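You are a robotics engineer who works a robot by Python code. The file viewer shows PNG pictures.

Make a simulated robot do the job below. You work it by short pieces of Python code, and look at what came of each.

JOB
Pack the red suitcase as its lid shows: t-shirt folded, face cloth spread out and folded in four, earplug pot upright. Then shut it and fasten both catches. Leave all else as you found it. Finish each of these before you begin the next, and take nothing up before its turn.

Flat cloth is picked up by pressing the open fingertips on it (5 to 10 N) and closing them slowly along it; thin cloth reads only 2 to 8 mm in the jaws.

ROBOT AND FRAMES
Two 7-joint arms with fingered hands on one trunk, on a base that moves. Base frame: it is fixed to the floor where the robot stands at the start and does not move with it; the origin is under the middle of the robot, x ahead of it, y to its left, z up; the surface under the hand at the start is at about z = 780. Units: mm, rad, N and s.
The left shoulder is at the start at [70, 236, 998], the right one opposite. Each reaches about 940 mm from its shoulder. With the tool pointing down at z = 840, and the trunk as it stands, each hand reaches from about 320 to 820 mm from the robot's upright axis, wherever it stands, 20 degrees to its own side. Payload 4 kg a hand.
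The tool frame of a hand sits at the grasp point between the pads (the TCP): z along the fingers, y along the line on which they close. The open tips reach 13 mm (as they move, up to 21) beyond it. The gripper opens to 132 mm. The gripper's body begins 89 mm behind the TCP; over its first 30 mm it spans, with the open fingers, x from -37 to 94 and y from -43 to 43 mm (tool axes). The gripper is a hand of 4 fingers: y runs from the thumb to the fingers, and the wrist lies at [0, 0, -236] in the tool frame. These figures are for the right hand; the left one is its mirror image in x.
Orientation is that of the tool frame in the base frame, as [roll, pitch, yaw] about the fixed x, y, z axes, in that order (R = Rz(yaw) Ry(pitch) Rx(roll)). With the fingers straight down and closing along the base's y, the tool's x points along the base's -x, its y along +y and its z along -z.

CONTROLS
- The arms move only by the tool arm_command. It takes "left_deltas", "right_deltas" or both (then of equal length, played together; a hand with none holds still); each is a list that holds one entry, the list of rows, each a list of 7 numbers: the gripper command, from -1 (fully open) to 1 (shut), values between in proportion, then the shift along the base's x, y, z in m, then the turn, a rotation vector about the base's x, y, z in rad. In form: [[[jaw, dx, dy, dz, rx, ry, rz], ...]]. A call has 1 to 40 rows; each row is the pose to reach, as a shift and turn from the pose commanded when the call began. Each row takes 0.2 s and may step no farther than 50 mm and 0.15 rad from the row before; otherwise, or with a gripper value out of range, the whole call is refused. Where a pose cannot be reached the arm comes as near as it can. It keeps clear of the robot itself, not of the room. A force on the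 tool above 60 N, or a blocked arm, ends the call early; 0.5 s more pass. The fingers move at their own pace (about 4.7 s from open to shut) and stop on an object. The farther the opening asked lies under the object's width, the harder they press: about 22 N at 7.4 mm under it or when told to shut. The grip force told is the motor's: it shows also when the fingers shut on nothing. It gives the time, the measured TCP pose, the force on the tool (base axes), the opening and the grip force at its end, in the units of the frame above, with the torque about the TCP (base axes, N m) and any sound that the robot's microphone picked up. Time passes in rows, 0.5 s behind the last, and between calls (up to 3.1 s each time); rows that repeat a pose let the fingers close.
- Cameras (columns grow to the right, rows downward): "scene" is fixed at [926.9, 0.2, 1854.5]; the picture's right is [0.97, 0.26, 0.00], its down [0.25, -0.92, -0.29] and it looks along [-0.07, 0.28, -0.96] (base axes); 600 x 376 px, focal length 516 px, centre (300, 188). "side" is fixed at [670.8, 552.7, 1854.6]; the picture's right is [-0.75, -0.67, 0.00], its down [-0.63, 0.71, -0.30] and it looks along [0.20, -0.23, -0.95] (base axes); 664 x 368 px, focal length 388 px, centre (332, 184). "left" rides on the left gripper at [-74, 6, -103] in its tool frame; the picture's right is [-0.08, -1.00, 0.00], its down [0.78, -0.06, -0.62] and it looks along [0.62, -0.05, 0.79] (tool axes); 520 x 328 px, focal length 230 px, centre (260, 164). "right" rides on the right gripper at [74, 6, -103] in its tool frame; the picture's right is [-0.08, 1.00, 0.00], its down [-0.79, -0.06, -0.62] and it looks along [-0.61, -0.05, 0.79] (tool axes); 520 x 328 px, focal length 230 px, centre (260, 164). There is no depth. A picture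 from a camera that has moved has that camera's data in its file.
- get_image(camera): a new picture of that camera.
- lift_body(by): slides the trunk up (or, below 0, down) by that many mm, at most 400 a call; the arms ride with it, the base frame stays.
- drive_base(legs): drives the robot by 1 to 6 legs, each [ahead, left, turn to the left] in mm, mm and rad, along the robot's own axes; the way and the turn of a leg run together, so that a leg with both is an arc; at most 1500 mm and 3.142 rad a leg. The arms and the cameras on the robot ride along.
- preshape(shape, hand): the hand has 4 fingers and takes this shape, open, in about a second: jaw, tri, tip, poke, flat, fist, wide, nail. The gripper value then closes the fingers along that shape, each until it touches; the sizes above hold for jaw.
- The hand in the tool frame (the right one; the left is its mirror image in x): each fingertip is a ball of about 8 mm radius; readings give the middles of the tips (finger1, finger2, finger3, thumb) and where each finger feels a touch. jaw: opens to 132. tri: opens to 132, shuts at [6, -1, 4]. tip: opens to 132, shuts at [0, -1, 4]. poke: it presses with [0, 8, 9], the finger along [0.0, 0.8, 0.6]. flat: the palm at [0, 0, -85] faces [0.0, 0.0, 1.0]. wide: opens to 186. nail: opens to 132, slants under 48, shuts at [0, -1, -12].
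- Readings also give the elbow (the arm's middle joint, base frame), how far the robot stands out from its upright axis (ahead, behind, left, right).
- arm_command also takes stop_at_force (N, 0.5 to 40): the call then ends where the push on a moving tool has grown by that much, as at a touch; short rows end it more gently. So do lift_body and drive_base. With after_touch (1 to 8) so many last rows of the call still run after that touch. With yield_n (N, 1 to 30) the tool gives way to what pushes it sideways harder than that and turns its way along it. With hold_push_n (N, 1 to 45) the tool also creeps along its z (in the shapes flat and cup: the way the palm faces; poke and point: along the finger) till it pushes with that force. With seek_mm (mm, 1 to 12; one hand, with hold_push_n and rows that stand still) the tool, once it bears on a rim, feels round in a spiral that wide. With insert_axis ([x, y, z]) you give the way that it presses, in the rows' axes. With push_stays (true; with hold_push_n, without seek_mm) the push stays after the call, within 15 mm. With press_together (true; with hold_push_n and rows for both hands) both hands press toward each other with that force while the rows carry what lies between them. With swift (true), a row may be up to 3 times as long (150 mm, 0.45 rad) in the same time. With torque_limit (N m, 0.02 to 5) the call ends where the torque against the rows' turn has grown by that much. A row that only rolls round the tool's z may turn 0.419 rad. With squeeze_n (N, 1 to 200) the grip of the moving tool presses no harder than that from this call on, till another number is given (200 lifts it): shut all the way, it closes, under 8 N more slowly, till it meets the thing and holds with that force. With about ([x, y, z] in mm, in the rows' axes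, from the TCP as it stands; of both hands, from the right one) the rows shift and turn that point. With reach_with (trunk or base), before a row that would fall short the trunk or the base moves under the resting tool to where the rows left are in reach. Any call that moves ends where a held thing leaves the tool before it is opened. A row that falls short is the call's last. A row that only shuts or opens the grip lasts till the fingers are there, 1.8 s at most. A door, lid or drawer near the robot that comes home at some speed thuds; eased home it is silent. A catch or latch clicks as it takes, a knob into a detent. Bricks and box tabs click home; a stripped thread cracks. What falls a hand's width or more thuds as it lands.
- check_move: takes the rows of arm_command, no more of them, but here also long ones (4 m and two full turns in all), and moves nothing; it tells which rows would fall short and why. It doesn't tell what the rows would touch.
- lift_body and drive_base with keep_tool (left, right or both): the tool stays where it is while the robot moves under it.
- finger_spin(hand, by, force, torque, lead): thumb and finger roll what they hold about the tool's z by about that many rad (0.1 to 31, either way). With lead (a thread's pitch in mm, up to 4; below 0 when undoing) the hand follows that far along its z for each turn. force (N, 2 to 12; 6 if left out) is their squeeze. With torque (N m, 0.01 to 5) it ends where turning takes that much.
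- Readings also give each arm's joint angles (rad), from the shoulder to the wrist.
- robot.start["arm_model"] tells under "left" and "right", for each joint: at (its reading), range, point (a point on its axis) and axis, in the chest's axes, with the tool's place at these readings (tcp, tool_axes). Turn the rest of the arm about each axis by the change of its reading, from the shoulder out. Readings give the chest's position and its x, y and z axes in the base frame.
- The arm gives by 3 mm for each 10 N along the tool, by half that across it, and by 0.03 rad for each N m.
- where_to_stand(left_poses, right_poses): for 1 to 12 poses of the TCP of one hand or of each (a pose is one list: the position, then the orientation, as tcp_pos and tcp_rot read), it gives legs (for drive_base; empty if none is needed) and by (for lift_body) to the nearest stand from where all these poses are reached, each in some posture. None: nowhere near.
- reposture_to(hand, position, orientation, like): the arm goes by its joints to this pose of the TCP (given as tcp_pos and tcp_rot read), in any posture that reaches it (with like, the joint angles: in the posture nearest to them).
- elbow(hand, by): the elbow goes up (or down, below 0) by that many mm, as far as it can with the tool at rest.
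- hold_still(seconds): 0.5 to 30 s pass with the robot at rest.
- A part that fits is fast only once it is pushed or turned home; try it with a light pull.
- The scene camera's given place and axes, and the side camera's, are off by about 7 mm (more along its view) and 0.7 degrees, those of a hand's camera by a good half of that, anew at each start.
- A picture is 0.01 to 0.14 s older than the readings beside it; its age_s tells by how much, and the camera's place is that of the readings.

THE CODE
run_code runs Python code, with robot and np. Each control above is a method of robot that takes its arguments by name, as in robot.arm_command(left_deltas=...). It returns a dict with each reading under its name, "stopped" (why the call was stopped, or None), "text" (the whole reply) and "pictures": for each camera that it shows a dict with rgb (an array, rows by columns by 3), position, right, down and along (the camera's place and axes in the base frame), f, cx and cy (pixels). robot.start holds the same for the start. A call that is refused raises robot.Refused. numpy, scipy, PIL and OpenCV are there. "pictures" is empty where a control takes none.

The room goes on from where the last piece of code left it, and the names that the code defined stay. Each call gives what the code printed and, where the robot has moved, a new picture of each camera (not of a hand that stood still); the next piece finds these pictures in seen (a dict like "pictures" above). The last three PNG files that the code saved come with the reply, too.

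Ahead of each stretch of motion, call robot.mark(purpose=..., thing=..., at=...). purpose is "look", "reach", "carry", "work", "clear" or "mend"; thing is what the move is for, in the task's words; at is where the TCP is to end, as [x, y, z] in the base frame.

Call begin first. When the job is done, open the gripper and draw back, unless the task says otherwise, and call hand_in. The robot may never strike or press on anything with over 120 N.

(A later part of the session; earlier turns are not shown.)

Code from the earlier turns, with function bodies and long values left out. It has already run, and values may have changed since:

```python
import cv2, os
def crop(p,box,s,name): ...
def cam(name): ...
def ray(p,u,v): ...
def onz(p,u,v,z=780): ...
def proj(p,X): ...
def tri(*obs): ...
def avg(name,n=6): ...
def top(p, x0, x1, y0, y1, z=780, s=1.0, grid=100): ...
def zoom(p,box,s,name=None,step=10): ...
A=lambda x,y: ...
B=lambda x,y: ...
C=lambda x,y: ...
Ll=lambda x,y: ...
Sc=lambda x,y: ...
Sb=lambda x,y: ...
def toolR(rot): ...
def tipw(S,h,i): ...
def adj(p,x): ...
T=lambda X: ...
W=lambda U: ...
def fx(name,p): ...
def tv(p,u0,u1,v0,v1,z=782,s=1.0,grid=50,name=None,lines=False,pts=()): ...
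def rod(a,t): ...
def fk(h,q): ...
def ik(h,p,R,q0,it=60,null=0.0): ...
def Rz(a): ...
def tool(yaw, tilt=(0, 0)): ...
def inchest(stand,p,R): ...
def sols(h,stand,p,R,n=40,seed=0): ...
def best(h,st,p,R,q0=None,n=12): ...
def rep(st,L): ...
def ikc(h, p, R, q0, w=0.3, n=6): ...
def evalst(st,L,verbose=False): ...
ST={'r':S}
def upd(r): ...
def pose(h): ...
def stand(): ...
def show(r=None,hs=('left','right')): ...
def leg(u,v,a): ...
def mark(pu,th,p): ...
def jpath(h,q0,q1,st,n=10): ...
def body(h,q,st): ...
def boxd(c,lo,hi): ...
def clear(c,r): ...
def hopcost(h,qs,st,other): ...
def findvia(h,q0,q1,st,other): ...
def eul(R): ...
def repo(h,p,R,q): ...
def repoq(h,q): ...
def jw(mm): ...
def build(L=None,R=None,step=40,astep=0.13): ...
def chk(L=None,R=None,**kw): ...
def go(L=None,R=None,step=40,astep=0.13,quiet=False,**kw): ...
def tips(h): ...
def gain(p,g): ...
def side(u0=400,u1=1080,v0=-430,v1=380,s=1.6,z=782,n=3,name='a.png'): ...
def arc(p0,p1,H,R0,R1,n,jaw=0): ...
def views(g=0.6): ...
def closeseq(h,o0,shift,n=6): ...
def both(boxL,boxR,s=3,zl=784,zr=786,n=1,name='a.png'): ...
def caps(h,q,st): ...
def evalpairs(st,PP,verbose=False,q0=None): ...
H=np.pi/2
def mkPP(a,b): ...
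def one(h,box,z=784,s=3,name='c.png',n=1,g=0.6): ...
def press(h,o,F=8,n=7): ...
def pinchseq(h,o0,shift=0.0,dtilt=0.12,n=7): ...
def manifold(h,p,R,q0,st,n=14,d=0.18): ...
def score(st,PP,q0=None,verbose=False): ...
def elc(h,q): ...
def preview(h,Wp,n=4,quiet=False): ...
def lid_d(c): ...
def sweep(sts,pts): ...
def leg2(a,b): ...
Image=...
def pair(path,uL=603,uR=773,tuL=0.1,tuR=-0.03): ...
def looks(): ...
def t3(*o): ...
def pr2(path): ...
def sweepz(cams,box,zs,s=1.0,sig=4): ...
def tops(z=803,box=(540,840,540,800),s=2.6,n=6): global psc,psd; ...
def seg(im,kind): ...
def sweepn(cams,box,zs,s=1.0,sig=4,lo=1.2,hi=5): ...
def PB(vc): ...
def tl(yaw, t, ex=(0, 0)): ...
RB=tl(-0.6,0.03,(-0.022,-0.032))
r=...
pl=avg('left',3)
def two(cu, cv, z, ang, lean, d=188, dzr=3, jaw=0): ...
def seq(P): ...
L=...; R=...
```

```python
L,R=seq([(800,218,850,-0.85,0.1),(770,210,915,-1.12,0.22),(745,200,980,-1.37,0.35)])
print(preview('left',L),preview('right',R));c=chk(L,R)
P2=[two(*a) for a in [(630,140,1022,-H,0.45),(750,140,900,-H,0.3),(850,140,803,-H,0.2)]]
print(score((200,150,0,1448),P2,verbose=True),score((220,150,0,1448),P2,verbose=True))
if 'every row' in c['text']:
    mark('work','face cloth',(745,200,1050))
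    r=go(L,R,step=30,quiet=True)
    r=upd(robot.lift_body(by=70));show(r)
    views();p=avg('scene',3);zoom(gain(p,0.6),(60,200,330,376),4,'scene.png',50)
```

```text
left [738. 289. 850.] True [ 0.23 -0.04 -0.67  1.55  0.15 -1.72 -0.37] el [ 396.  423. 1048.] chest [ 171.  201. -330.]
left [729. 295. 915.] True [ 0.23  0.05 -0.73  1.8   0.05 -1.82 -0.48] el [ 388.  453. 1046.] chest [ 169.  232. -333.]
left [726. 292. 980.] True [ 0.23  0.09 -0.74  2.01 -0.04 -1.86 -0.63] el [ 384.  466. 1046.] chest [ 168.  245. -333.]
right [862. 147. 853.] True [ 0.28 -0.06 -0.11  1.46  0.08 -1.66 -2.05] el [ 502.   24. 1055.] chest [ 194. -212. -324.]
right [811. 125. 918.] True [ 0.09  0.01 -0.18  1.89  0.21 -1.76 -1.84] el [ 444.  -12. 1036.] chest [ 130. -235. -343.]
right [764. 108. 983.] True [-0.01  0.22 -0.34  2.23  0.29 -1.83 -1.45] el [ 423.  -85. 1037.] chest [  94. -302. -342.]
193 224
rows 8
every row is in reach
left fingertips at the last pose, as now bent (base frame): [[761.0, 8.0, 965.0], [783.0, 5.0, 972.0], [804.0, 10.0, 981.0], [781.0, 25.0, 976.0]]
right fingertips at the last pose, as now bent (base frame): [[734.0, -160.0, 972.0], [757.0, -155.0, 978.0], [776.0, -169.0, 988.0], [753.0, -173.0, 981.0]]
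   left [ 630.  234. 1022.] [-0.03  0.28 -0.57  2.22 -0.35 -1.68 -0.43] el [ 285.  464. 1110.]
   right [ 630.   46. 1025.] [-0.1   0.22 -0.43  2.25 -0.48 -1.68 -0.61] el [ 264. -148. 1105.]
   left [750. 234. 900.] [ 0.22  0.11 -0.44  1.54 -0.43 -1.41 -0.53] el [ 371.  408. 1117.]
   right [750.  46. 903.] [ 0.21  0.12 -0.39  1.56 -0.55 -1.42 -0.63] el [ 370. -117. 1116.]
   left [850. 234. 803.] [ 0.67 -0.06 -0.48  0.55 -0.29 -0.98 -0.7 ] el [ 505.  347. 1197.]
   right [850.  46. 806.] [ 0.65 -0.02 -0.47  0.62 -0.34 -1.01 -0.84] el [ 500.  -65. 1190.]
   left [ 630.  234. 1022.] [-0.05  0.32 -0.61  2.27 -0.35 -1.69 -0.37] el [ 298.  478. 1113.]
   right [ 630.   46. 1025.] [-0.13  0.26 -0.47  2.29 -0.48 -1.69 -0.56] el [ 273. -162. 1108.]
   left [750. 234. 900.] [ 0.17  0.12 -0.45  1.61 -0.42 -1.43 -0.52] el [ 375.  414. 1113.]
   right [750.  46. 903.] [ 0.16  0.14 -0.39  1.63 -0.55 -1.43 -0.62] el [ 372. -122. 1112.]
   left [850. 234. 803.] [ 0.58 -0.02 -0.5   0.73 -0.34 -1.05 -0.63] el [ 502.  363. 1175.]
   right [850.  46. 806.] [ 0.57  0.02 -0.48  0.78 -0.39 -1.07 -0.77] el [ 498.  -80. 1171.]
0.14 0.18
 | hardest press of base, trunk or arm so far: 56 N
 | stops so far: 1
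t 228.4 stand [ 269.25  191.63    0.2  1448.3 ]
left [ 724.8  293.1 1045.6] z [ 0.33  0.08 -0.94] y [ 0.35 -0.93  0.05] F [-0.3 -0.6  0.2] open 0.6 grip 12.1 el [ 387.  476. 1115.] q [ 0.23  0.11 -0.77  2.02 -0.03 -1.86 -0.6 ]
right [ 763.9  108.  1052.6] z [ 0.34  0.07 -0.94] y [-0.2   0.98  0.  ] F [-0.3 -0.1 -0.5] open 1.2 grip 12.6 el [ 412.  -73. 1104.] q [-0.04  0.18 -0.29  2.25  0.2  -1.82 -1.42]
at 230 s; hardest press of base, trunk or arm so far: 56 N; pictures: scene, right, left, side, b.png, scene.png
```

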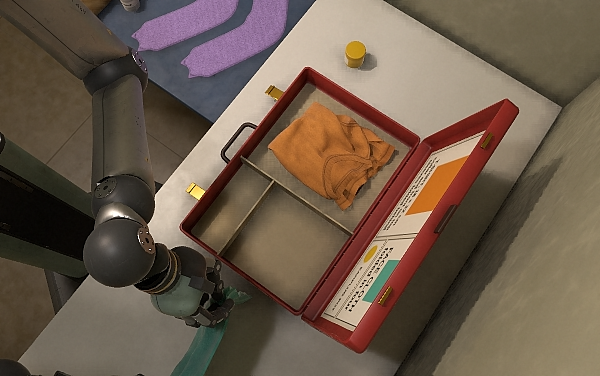

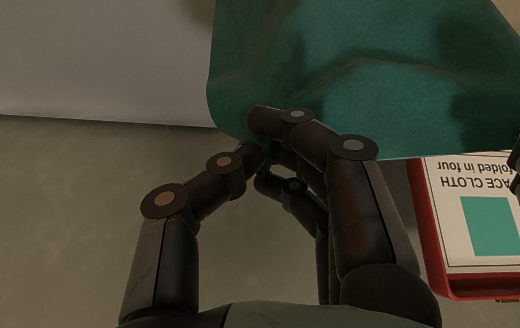

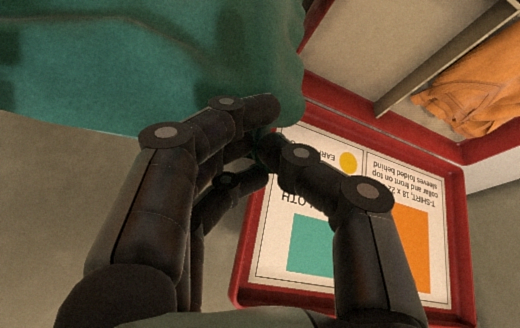

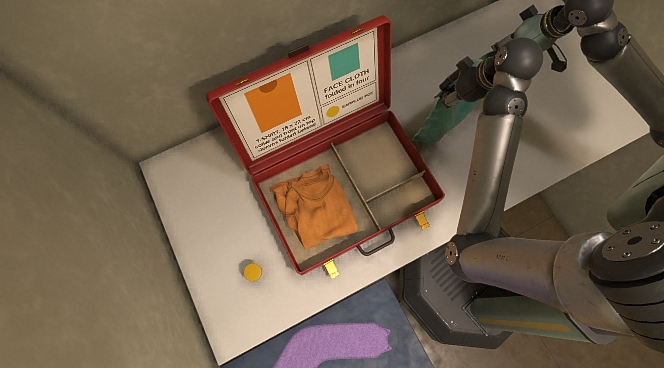

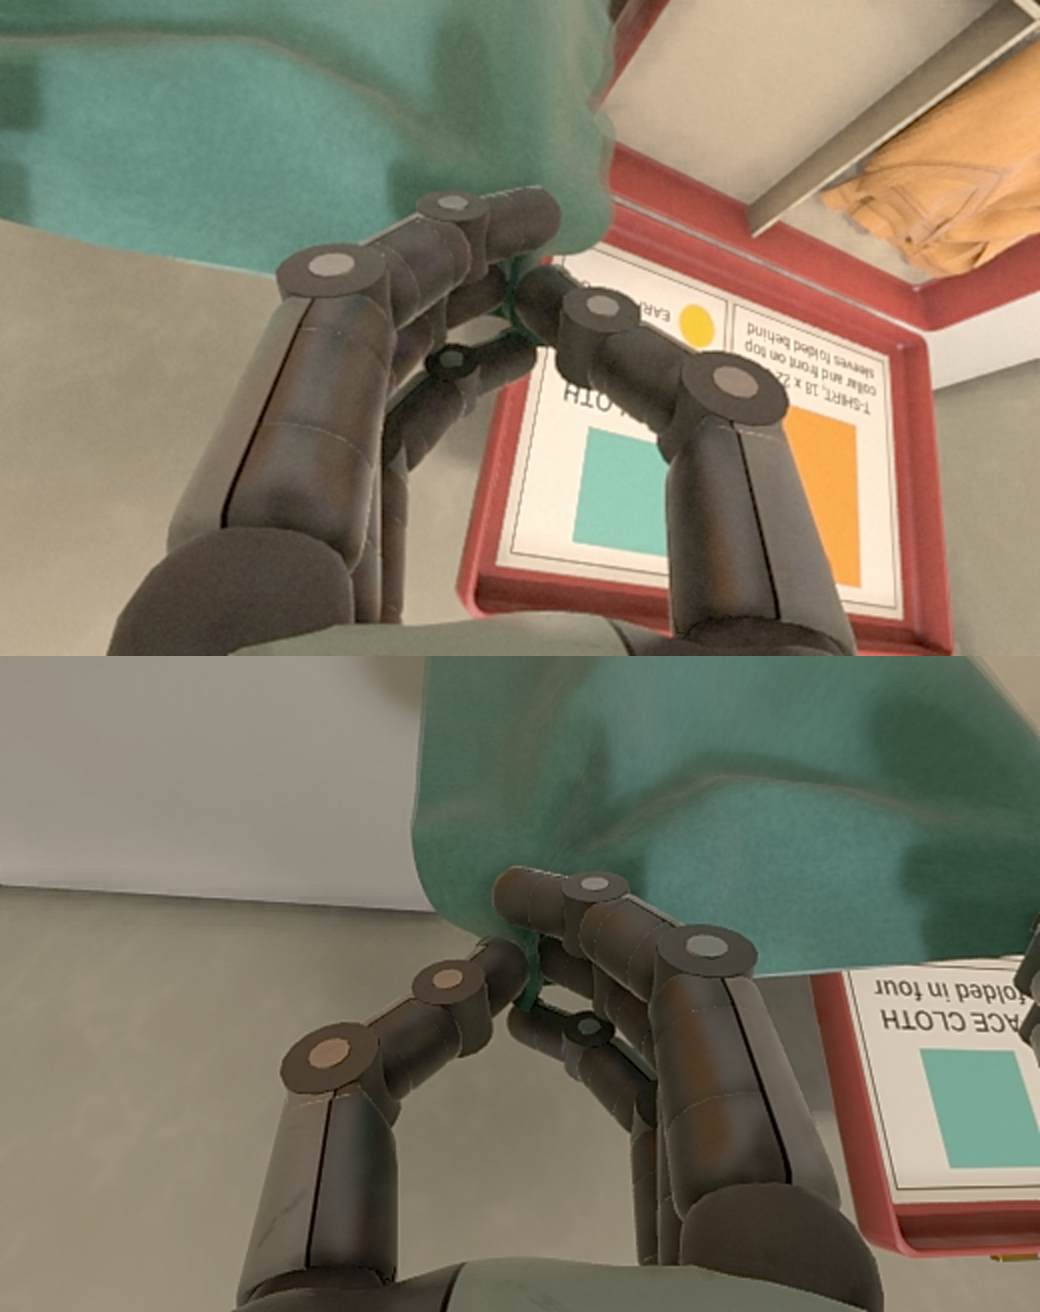

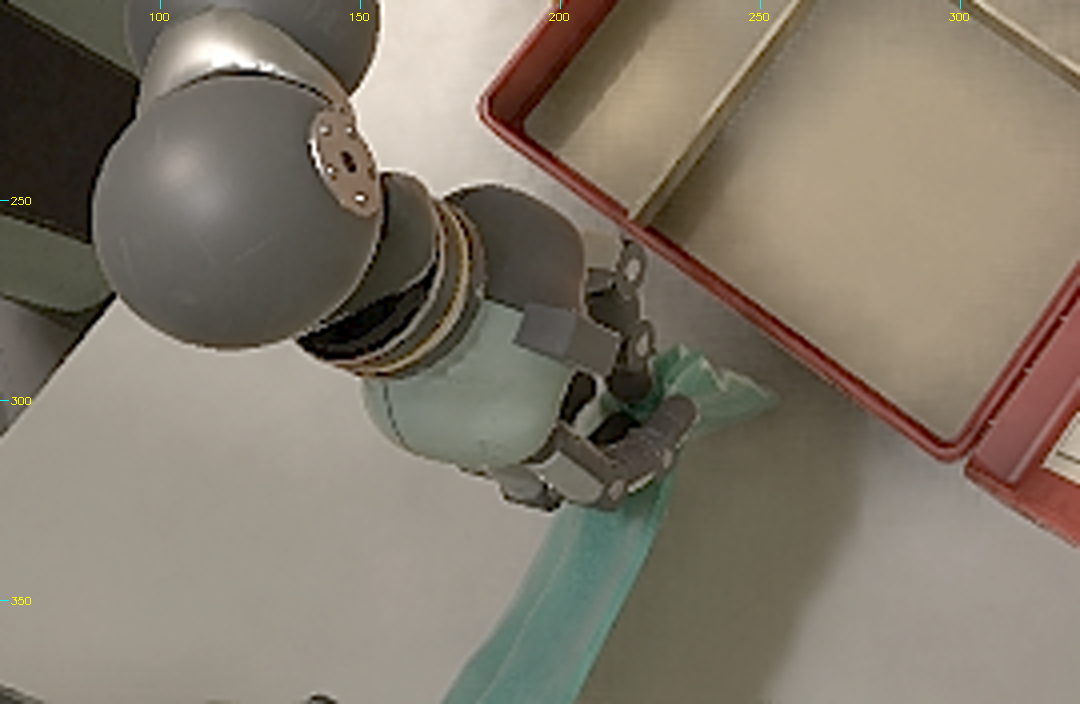

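```python
mark('work','face cloth',(689,68,1048))
r=upd(robot.drive_base(legs=[leg(215,150,0)]));show(r)
views();p=avg('side',4);zoom(gain(p,0.6),(400,20,600,200),5.5,'side.png',20)
```

```text
| hardest press of base, trunk or arm so far: 56 N
 | stops so far: 1
t 232.2 stand [ 214.68  149.83    0.   1448.4 ]
left [ 680.1  157.2 1046.2] z [ 0.34  0.01 -0.94] y [ 0.16 -0.99  0.05] F [-0.1 -0.9 -0.7] open 0.3 grip 12.2 el [ 387.  404. 1115.] q [ 0.23  0.11 -0.77  2.02 -0.03 -1.86 -0.6 ]
right [ 680.5  -32.  1053.3] z [ 0.34  0.   -0.94] y [0. 1. 0.] F [ 0.2  0.1 -1. ] open 1.2 grip 12.2 el [ 300. -137. 1104.] q [-0.04  0.18 -0.29  2.25  0.2  -1.83 -1.42]
at 234 s; hardest press of base, trunk or arm so far: 56 N; pictures: scene, right, left, side, b.png, side.png
```

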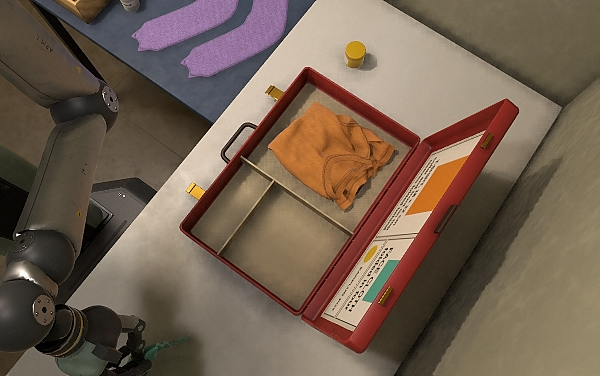

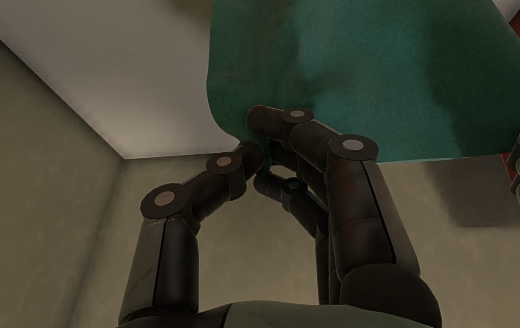

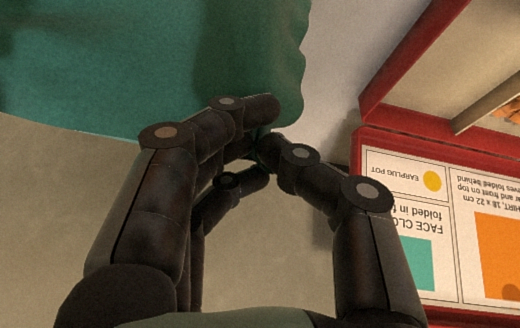

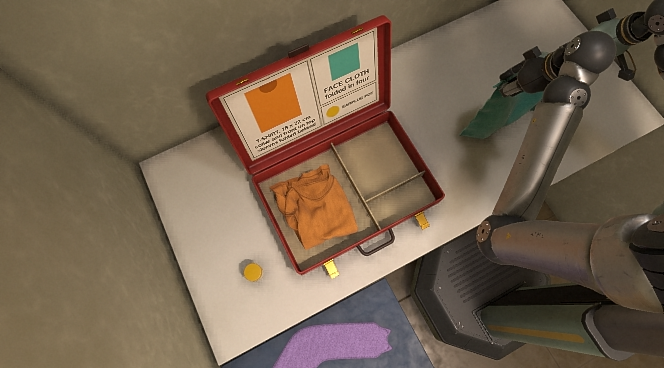

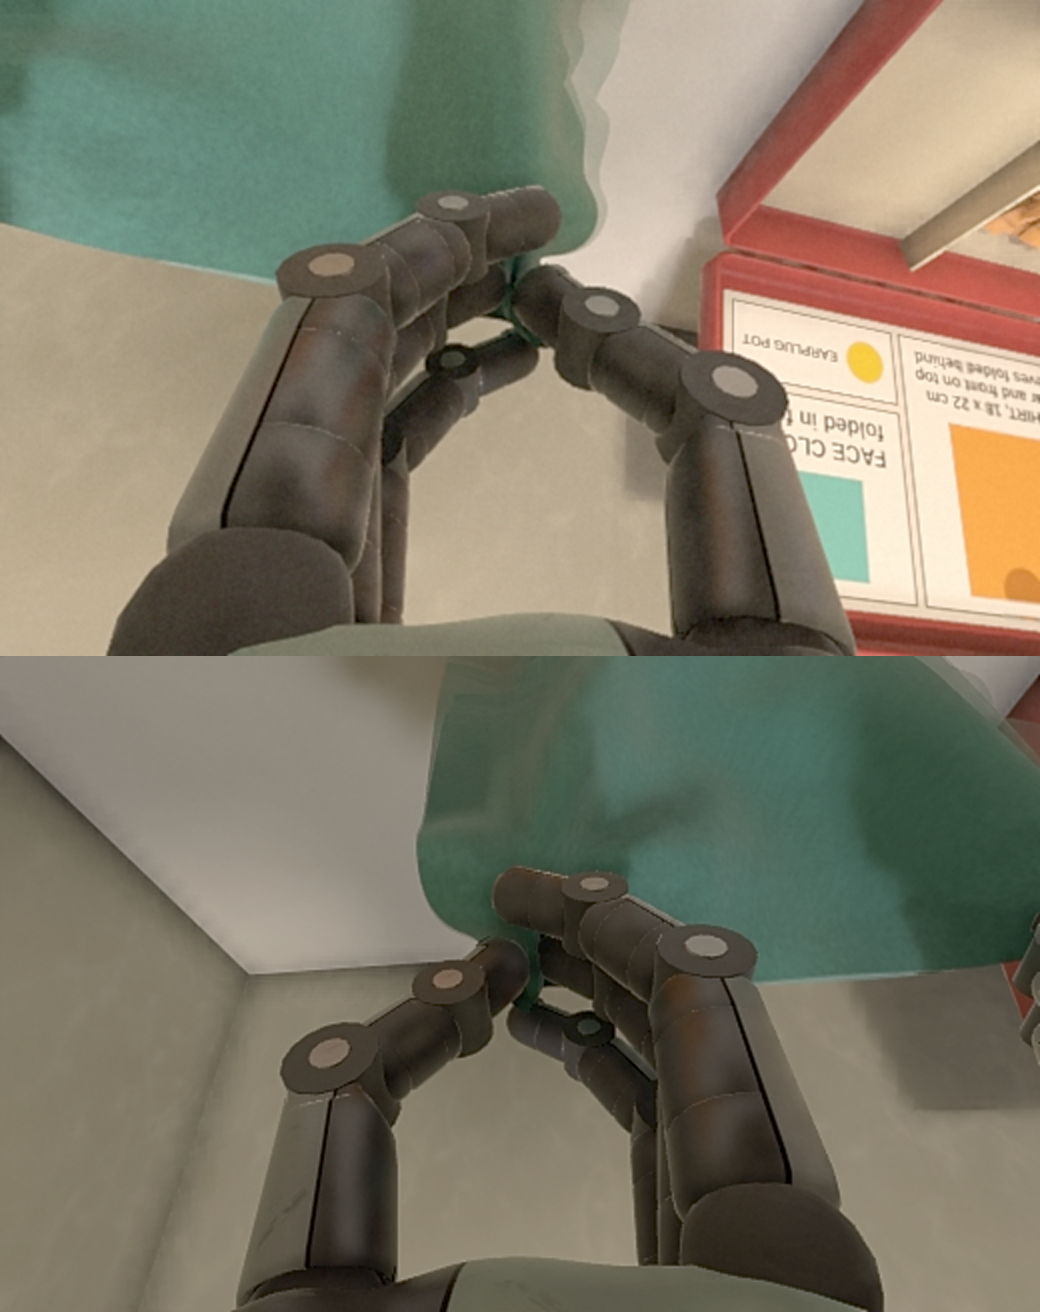

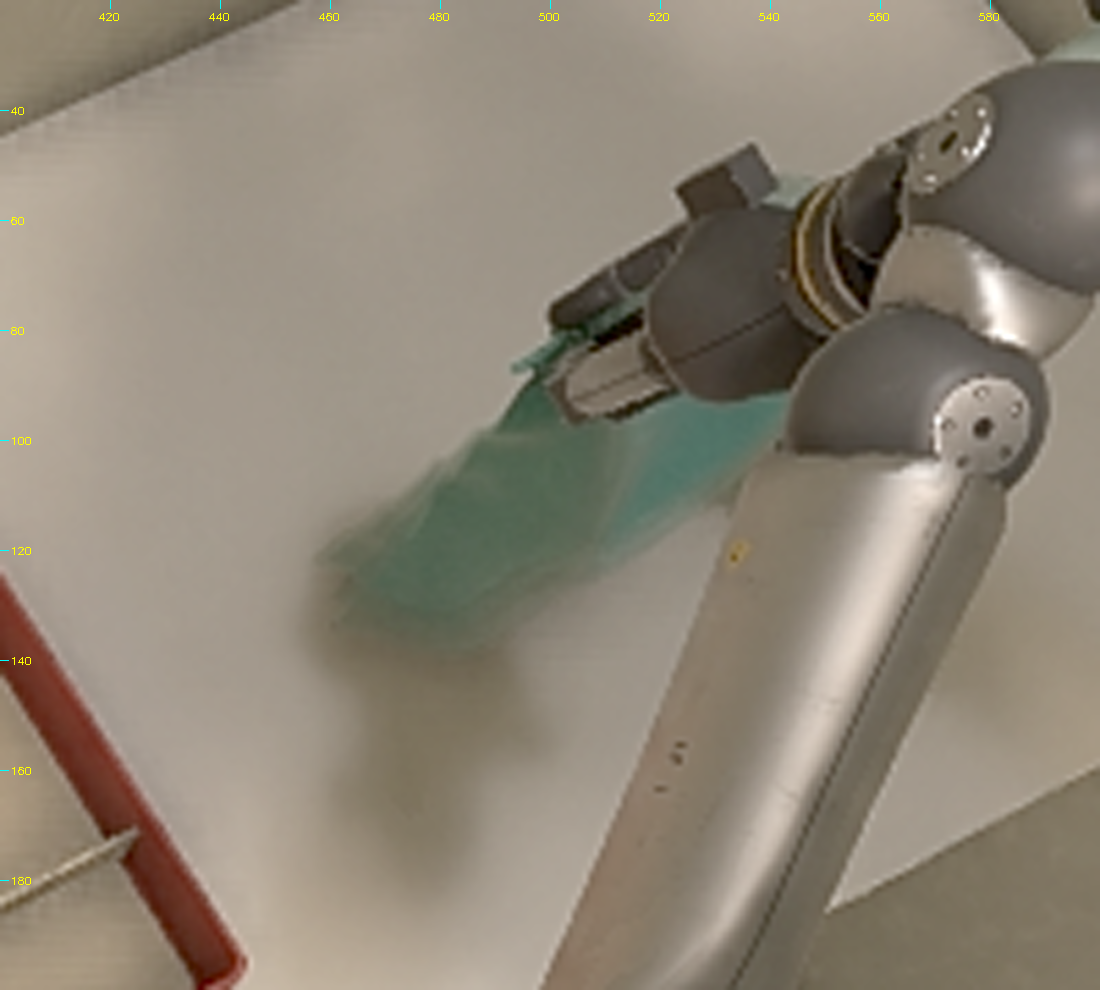

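```python
ims=[];
for i in range(3):
    a=cam('side');b=cam('scene')
    ims.append(np.hstack([cv2.resize(gain(a,0.55)['rgb'][70:150,450:550],None,fx=5,fy=5,interpolation=cv2.INTER_CUBIC),cv2.resize(gain(b,0.5)['rgb'][296:376,110:210],None,fx=5,fy=5,interpolation=cv2.INTER_CUBIC)]))
Image.fromarray(np.vstack(ims)).save('a.png');sa,sb=fx('side',a),fx('scene',b)
```

```text
at 238 s; hardest press of base, trunk or arm so far: 56 N; pictures: a.png
```

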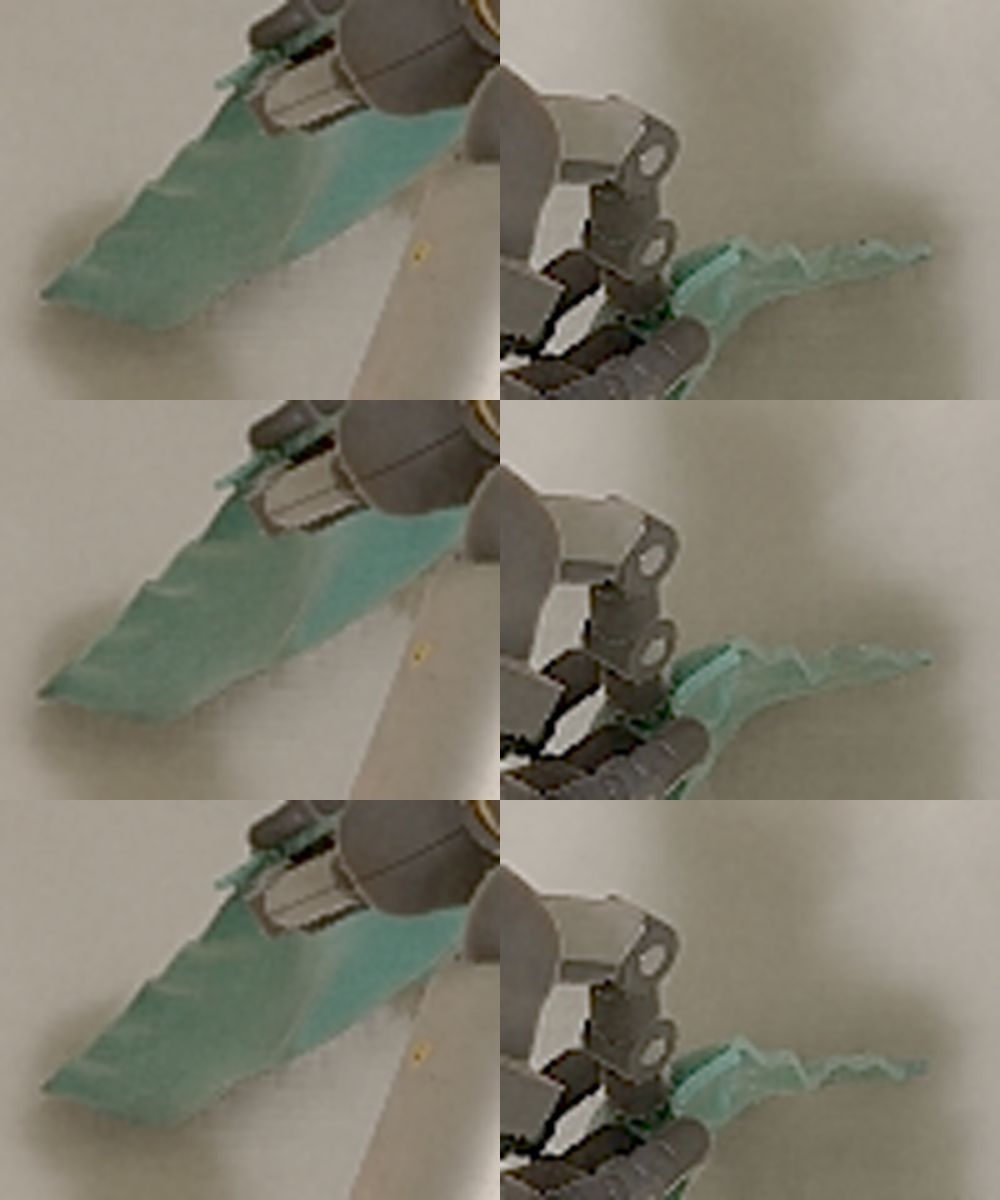

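```python
print(t3((sa,458.5,128),(sb,195,349)),T(onz(sa,482,135,812)))
L,R=seq([(645,115,1045,-H,0.42),(618,140,1028,-H,0.42),(690,140,995,-H,0.38),(770,140,930,-H,0.32),(828,140,860,-H,0.25),(852,140,803,-H,0.18)])
print(preview('left',L),preview('right',R));c=chk(L,R,step=25)
```

```text
(array([710., 180., 797.]), [0.6, 0.6]) [655.54 140.06 812.  ]
left [ 645.  209. 1045.] True [ 0.1   0.29 -0.75  2.22 -0.03 -1.79 -0.58] el [ 341.  464. 1115.] chest [ 126.  314. -333.]
left [ 618.  234. 1028.] True [ 0.01  0.39 -0.74  2.29 -0.02 -1.73 -0.56] el [ 310.  498. 1121.] chest [  95.  348. -327.]
left [690. 234. 995.] True [ 0.06  0.22 -0.58  2.03 -0.   -1.65 -0.78] el [ 328.  442. 1109.] chest [ 114.  293. -340.]
left [770. 234. 930.] True [ 0.19  0.07 -0.45  1.63 -0.04 -1.49 -0.91] el [ 375.  393. 1114.] chest [ 161.  243. -335.]
left [828. 234. 860.] True [ 0.37 -0.03 -0.38  1.16 -0.07 -1.29 -0.95] el [ 437.  362. 1138.] chest [ 222.  212. -311.]
left [852. 234. 803.] True [ 0.58 -0.11 -0.34  0.67 -0.08 -1.08 -0.98] el [ 495.  337. 1178.] chest [ 281.  187. -271.]
right [ 645.   21. 1048.] True [-0.04  0.35 -0.56  2.31  0.12 -1.75 -1.04] el [ 297. -189. 1115.] chest [  82. -339. -333.]
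right [ 618.   46. 1031.] True [-0.01  0.43 -0.72  2.32  0.07 -1.72 -0.82] el [ 303. -212. 1124.] chest [  89. -362. -325.]
right [690.  46. 998.] True [ 0.04  0.24 -0.56  2.06  0.1  -1.65 -1.06] el [ 322. -151. 1108.] chest [ 107. -301. -340.]
right [770.  46. 933.] True [ 0.17  0.07 -0.42  1.66  0.06 -1.49 -1.2 ] el [ 368.  -97. 1111.] chest [ 154. -246. -338.]
right [828.  46. 863.] True [ 0.35 -0.04 -0.33  1.2   0.01 -1.31 -1.25] el [ 429.  -64. 1133.] chest [ 214. -214. -315.]
right [852.  46. 806.] True [ 0.54 -0.1  -0.28  0.74 -0.02 -1.11 -1.26] el [ 486.  -44. 1169.] chest [ 272. -193. -279.]
240 239
rows 21
every row is in reach
left fingertips at the last pose, as now bent (base frame): [[858.0, -79.0, 796.0], [878.0, -95.0, 797.0], [902.0, -87.0, 804.0], [881.0, -76.0, 802.0]]
right fingertips at the last pose, as now bent (base frame): [[795.0, -245.0, 799.0], [820.0, -244.0, 800.0], [837.0, -262.0, 807.0], [812.0, -261.0, 804.0]]
at 239 s; hardest press of base, trunk or arm so far: 56 N; pictures: scene, side
```

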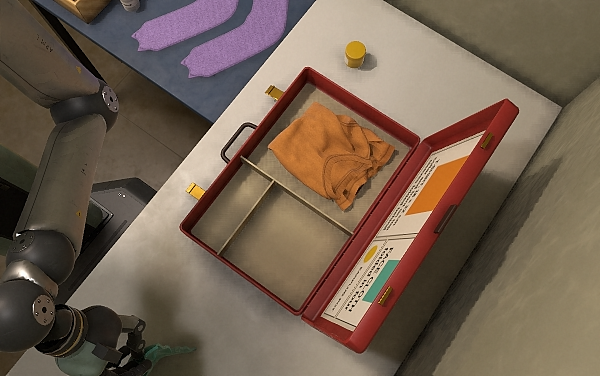

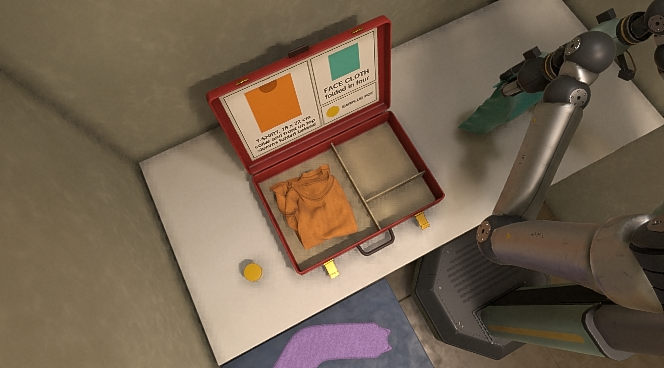

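```python
L,R=seq([(645,115,1047,-H,0.42),(618,140,1044,-H,0.44),(690,140,1012,-H,0.38),(770,140,942,-H,0.32),(832,140,868,-H,0.25),(858,140,803,-H,0.18)])
c=chk(L,R,step=25)
if 'every row' in c['text']:
    mark('work','face cloth',(858,140,803))
    r=go(L,R,step=25);views();side(560,920,-40,330,s=3,z=784)
```

```text
rows 21
every row is in reach
left fingertips at the last pose, as now bent (base frame): [[863.0, -81.0, 796.0], [884.0, -97.0, 797.0], [908.0, -89.0, 804.0], [886.0, -78.0, 802.0]]
right fingertips at the last pose, as now bent (base frame): [[800.0, -247.0, 799.0], [825.0, -246.0, 800.0], [842.0, -264.0, 807.0], [818.0, -264.0, 804.0]]
 | left joints allow a turn about the tool's z of: [3.142, -0.873]
 | right joints allow a turn about the tool's z of: [0.873, -4.014]
 | hardest press of base, trunk or arm so far: 56 N
 | stops so far: 1
t 244.2 stand [ 214.83  149.99    0.   1448.3 ]
left [857.8 234.6 802.5] z [ 0.18 -0.   -0.98] y [ 0.16 -0.99  0.03] F [-0.5  0.1 -0.1] open 0.3 grip 12.0 el [ 498.  341. 1176.] q [ 0.58 -0.1  -0.35  0.69 -0.1  -1.09 -0.95]
right [858.2  47.5 805.9] z [ 0.18 -0.   -0.98] y [-0.  1. -0.] F [ 0.2  0.2 -0.6] open 1.2 grip 11.5 el [ 489.  -44. 1167.] q [ 0.54 -0.09 -0.29  0.76 -0.05 -1.12 -1.23]
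at 244 s; hardest press of base, trunk or arm so far: 56 N; pictures: scene, right, left, side, b.png, a.png
```

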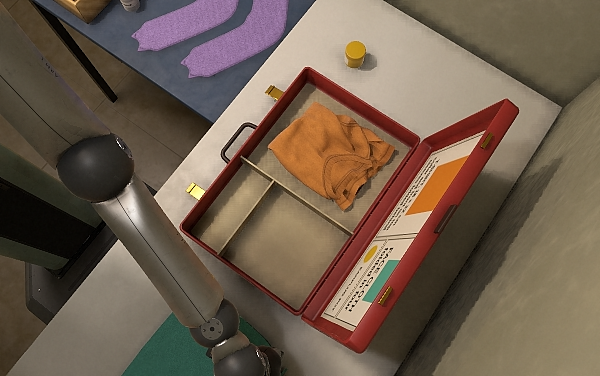

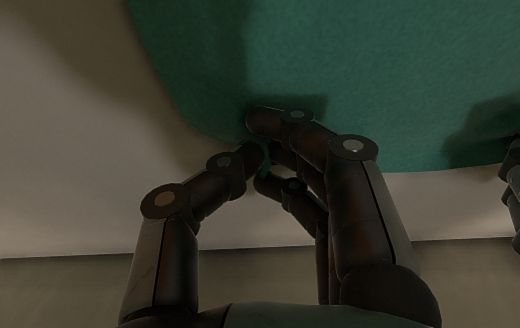

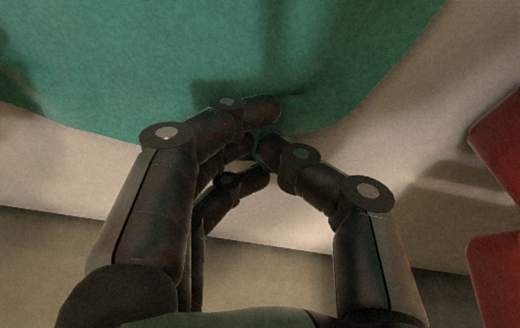

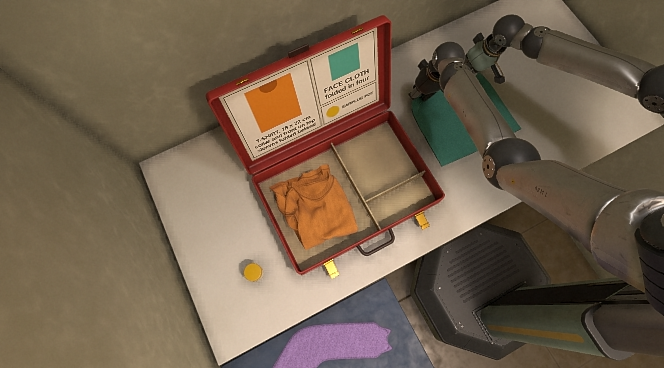

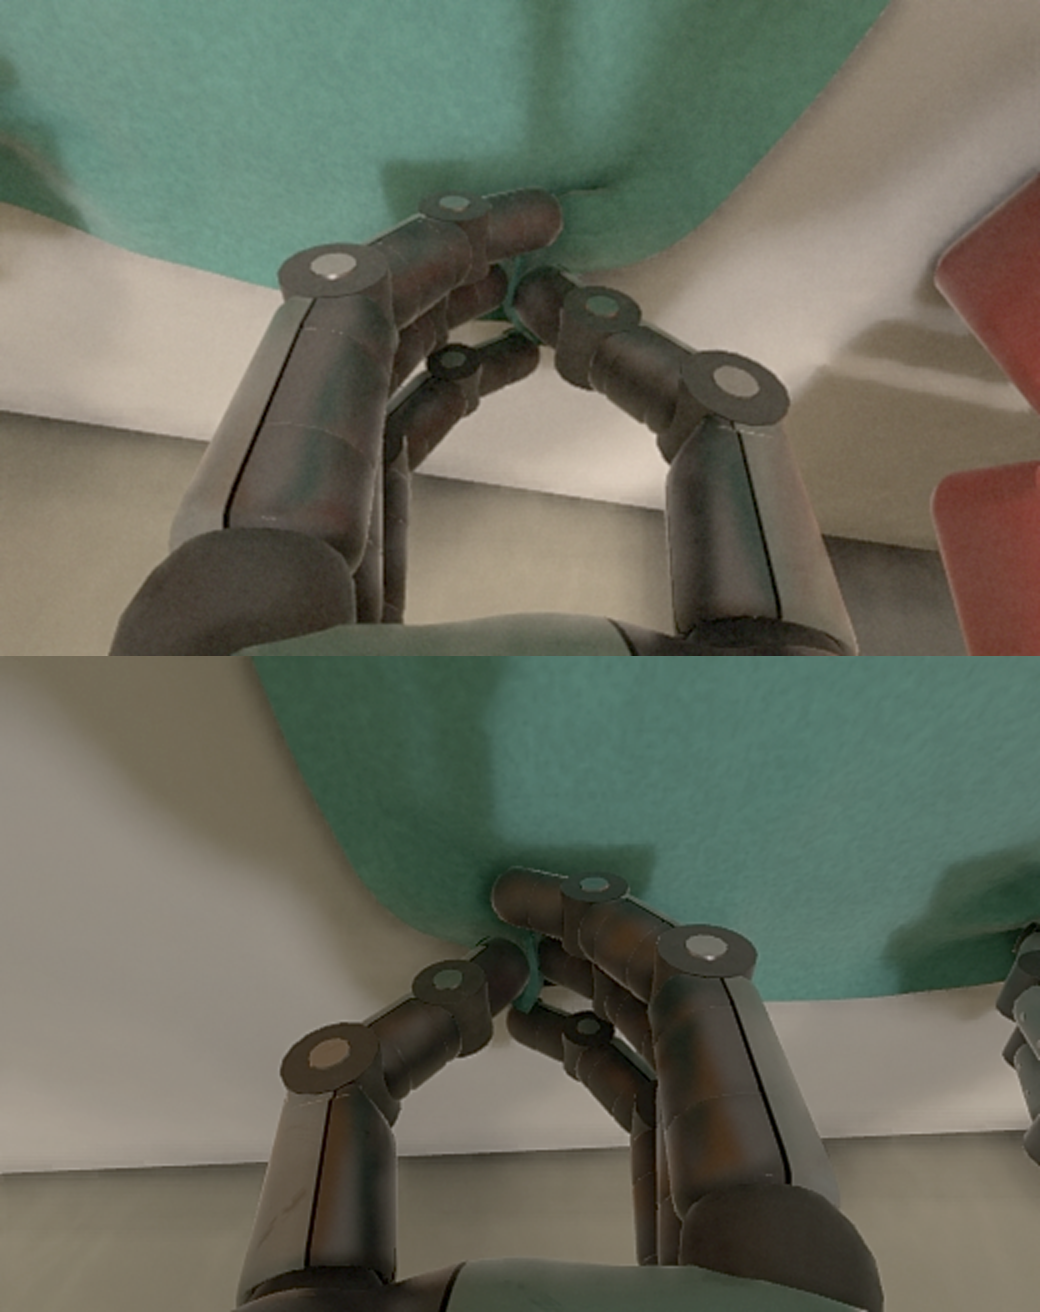

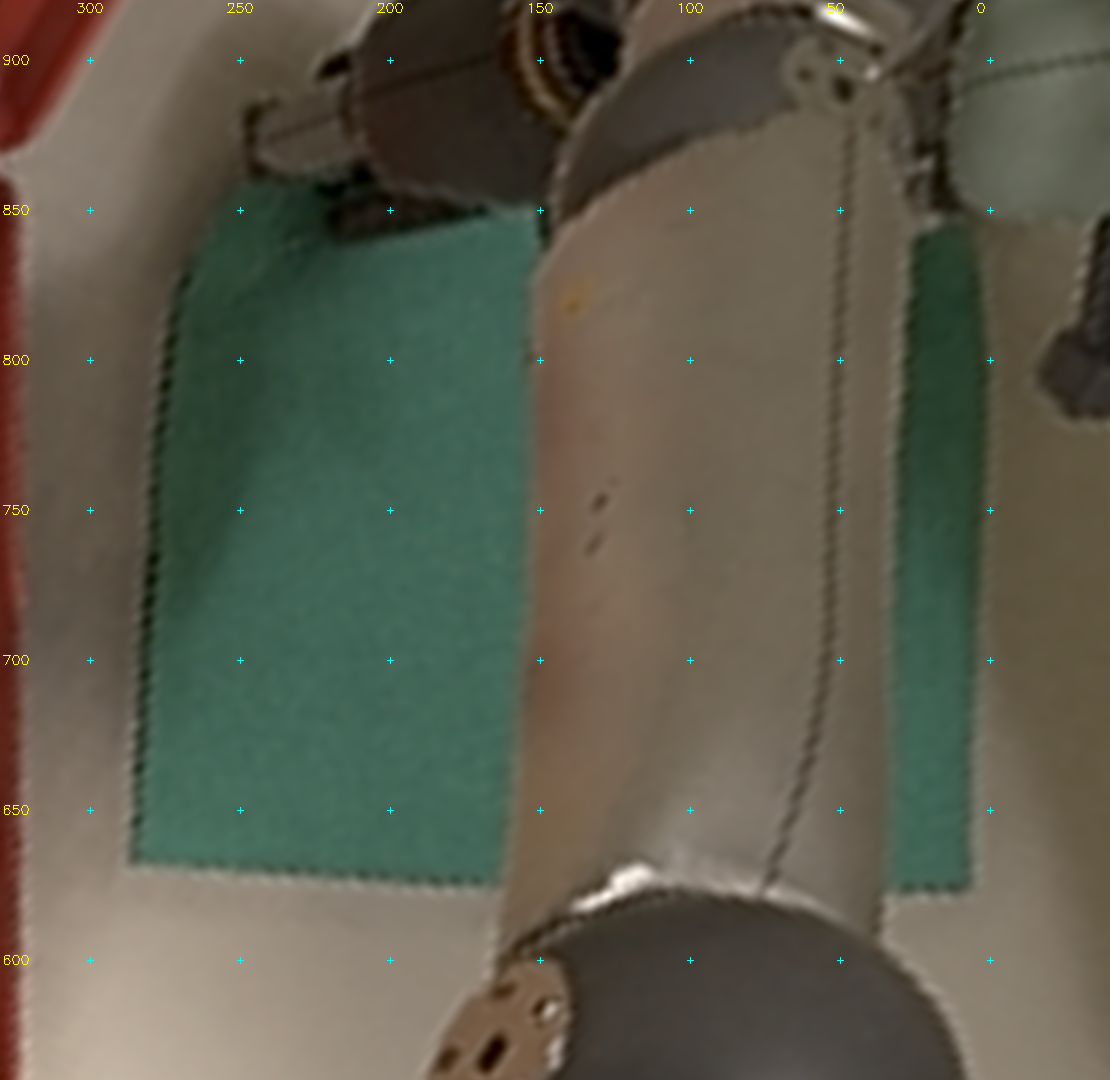

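```python
def t2(cu,cv,z,lean,d,jaw,dzr=4):return two(cu,cv,z,-H,lean,d,dzr,jaw)
X=[t2(858,141,793.5,0.06,188,0)]+[t2(858,141,793,0.06,188+30*s,34*s) for s in np.arange(1,8)/7]+[t2(858,141,793,0.06,218,34),t2(855,141,830,0.1,218,34)]
L=[x[0] for x in X];R=[x[1] for x in X]
print(preview('left',[L[0],L[-2],L[-1]]),preview('right',[R[0],R[-2],R[-1]]));c=chk(L,R,step=20)
if 'every row' in c['text']:
    mark('clear','face cloth',(855,141,830))
    r=go(L,R,step=20);views()
```

```text
left [858. 235. 794.] False [ 0.71 -0.17 -0.21  0.42  0.01 -1.09 -1.14] el [ 528.  318. 1211.] chest [ 313.  168. -237.]
left [858. 250. 793.] False [ 0.76 -0.16 -0.18  0.32  0.   -1.04 -1.16] el [ 541.  322. 1224.] chest [ 326.  172. -224.]
left [855. 250. 830.] True [ 0.6  -0.13 -0.22  0.71  0.02 -1.23 -1.17] el [ 501.  332. 1183.] chest [ 286.  182. -265.]
right [858.  47. 798.] False [ 0.86 -0.18 -0.17  0.14 -0.   -0.96 -1.33] el [ 561.  -21. 1249.] chest [ 346. -171. -199.]
right [858.  32. 797.] True [ 0.84 -0.15 -0.16  0.18 -0.   -0.97 -1.35] el [ 558.  -29. 1244.] chest [ 344. -179. -204.]
right [855.  32. 834.] True [ 1.05 -0.13 -1.27  0.03 -0.93 -0.35 -0.05] el [ 582.  -11. 1288.] chest [ 367. -161. -161.]
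-1 -1
rows 11
left hand would fall short: row 2, 3, 4, 5, 6, 7, 8 (row 2: the arm is stretched; short by 3.0 mm and 0.017 rad; another posture of the arm reaches the last pose; with reach_with the robot looks for a place from which the rows are in reach)
left fingertips at the last pose, as now bent (base frame): [[866.0, -64.0, 825.0], [886.0, -82.0, 824.0], [911.0, -74.0, 830.0], [889.0, -63.0, 829.0]]
right fingertips at the last pose, as now bent (base frame): [[791.0, -260.0, 828.0], [817.0, -259.0, 828.0], [834.0, -278.0, 833.0], [810.0, -277.0, 832.0]]
at 244 s; hardest press of base, trunk or arm so far: 56 N; pictures: scene, side
```

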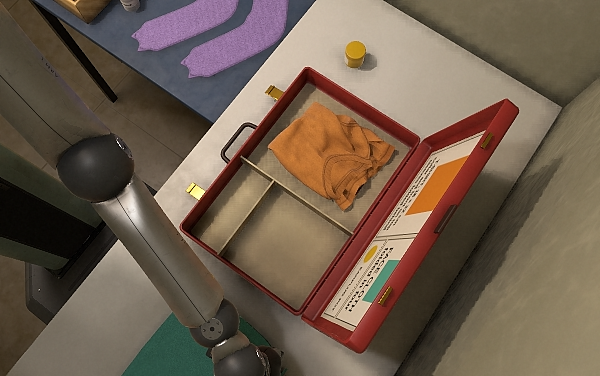

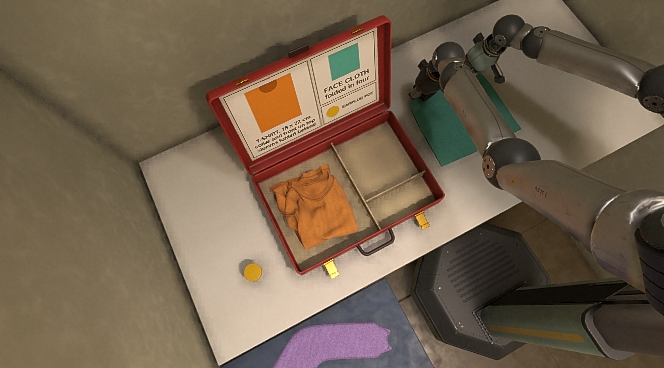

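```python
mark('clear','face cloth',(855,141,830))
r=upd(robot.lift_body(by=-60,keep_tool='both'));show(r)
print(preview('left',[L[0],L[-2],L[-1]]),preview('right',[R[0],R[-2],R[-1]]));c=chk(L,R,step=20)
if 'every row' in c['text']:
    r=go(L,R,step=20);views()
```

```text
| hardest press of base, trunk or arm so far: 56 N
 | stops so far: 1
t 246.0 stand [ 214.83  149.99    0.   1388.8 ]
left [858.3 234.9 802.9] z [ 0.18 -0.   -0.98] y [ 0.16 -0.99  0.03] F [-0.3 -0.4  0.2] open 0.3 grip 11.6 el [ 477.  349. 1101.] q [ 0.5  -0.09 -0.32  0.98 -0.09 -1.31 -0.98]
right [858.5  46.6 805.5] z [ 0.18 -0.   -0.98] y [-0.  1. -0.] F [-0.2 -0.3 -0.5] open 1.2 grip 12.0 el [ 470.  -48. 1095.] q [ 0.47 -0.07 -0.27  1.03 -0.02 -1.33 -1.28]
left [858. 235. 794.] True [ 0.65 -0.13 -0.24  0.7  -0.12 -1.3  -1.01] el [ 514.  332. 1135.] chest [ 299.  182. -254.]
left [858. 250. 793.] True [ 0.63 -0.11 -0.23  0.73 -0.13 -1.31 -1.02] el [ 511.  339. 1130.] chest [ 296.  189. -258.]
left [855. 250. 830.] True [ 0.55 -0.09 -0.23  0.98 -0.15 -1.43 -1.01] el [ 488.  345. 1111.] chest [ 273.  195. -278.]
right [858.  47. 798.] True [ 0.62 -0.12 -0.21  0.77 -0.04 -1.34 -1.29] el [ 506.  -38. 1127.] chest [ 292. -188. -262.]
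right [858.  32. 797.] True [ 0.6  -0.1  -0.19  0.79 -0.05 -1.35 -1.3 ] el [ 504.  -45. 1123.] chest [ 289. -195. -266.]
right [855.  32. 834.] True [ 0.52 -0.09 -0.21  1.02 -0.05 -1.46 -1.29] el [ 483.  -50. 1106.] chest [ 268. -200. -283.]
275 272
rows 11
every row is in reach
left fingertips at the last pose, as now bent (base frame): [[865.0, -65.0, 825.0], [886.0, -82.0, 824.0], [910.0, -74.0, 829.0], [889.0, -63.0, 829.0]]
right fingertips at the last pose, as now bent (base frame): [[791.0, -259.0, 829.0], [817.0, -258.0, 828.0], [834.0, -277.0, 834.0], [810.0, -276.0, 832.0]]
 | left joints allow a turn about the tool's z of: [4.363, -1.571]
 | right joints allow a turn about the tool's z of: [1.745, -4.189]
 | hardest press of base, trunk or arm so far: 56 N
 | stops so far: 1
t 249.4 stand [ 214.83  149.99    0.   1388.8 ]
left [854.9 248.8 829.8] z [ 0.1   0.   -0.99] y [ 0.17 -0.99  0.01] F [-0.1 -0.   0.1] open 34.7 grip 0.0 el [ 484.  350. 1105.] q [ 0.52 -0.09 -0.25  1.03 -0.15 -1.45 -0.99]
right [854.5  32.8 833.2] z [ 0.1  -0.   -0.99] y [ 0.  1. -0.] F [ 0.2  0.2 -0.4] open 34.4 grip 0.0 el [ 477.  -49. 1099.] q [ 0.49 -0.08 -0.21  1.08 -0.07 -1.48 -1.28]
at 249 s; hardest press of base, trunk or arm so far: 56 N; pictures: scene, right, left, side, b.png
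```

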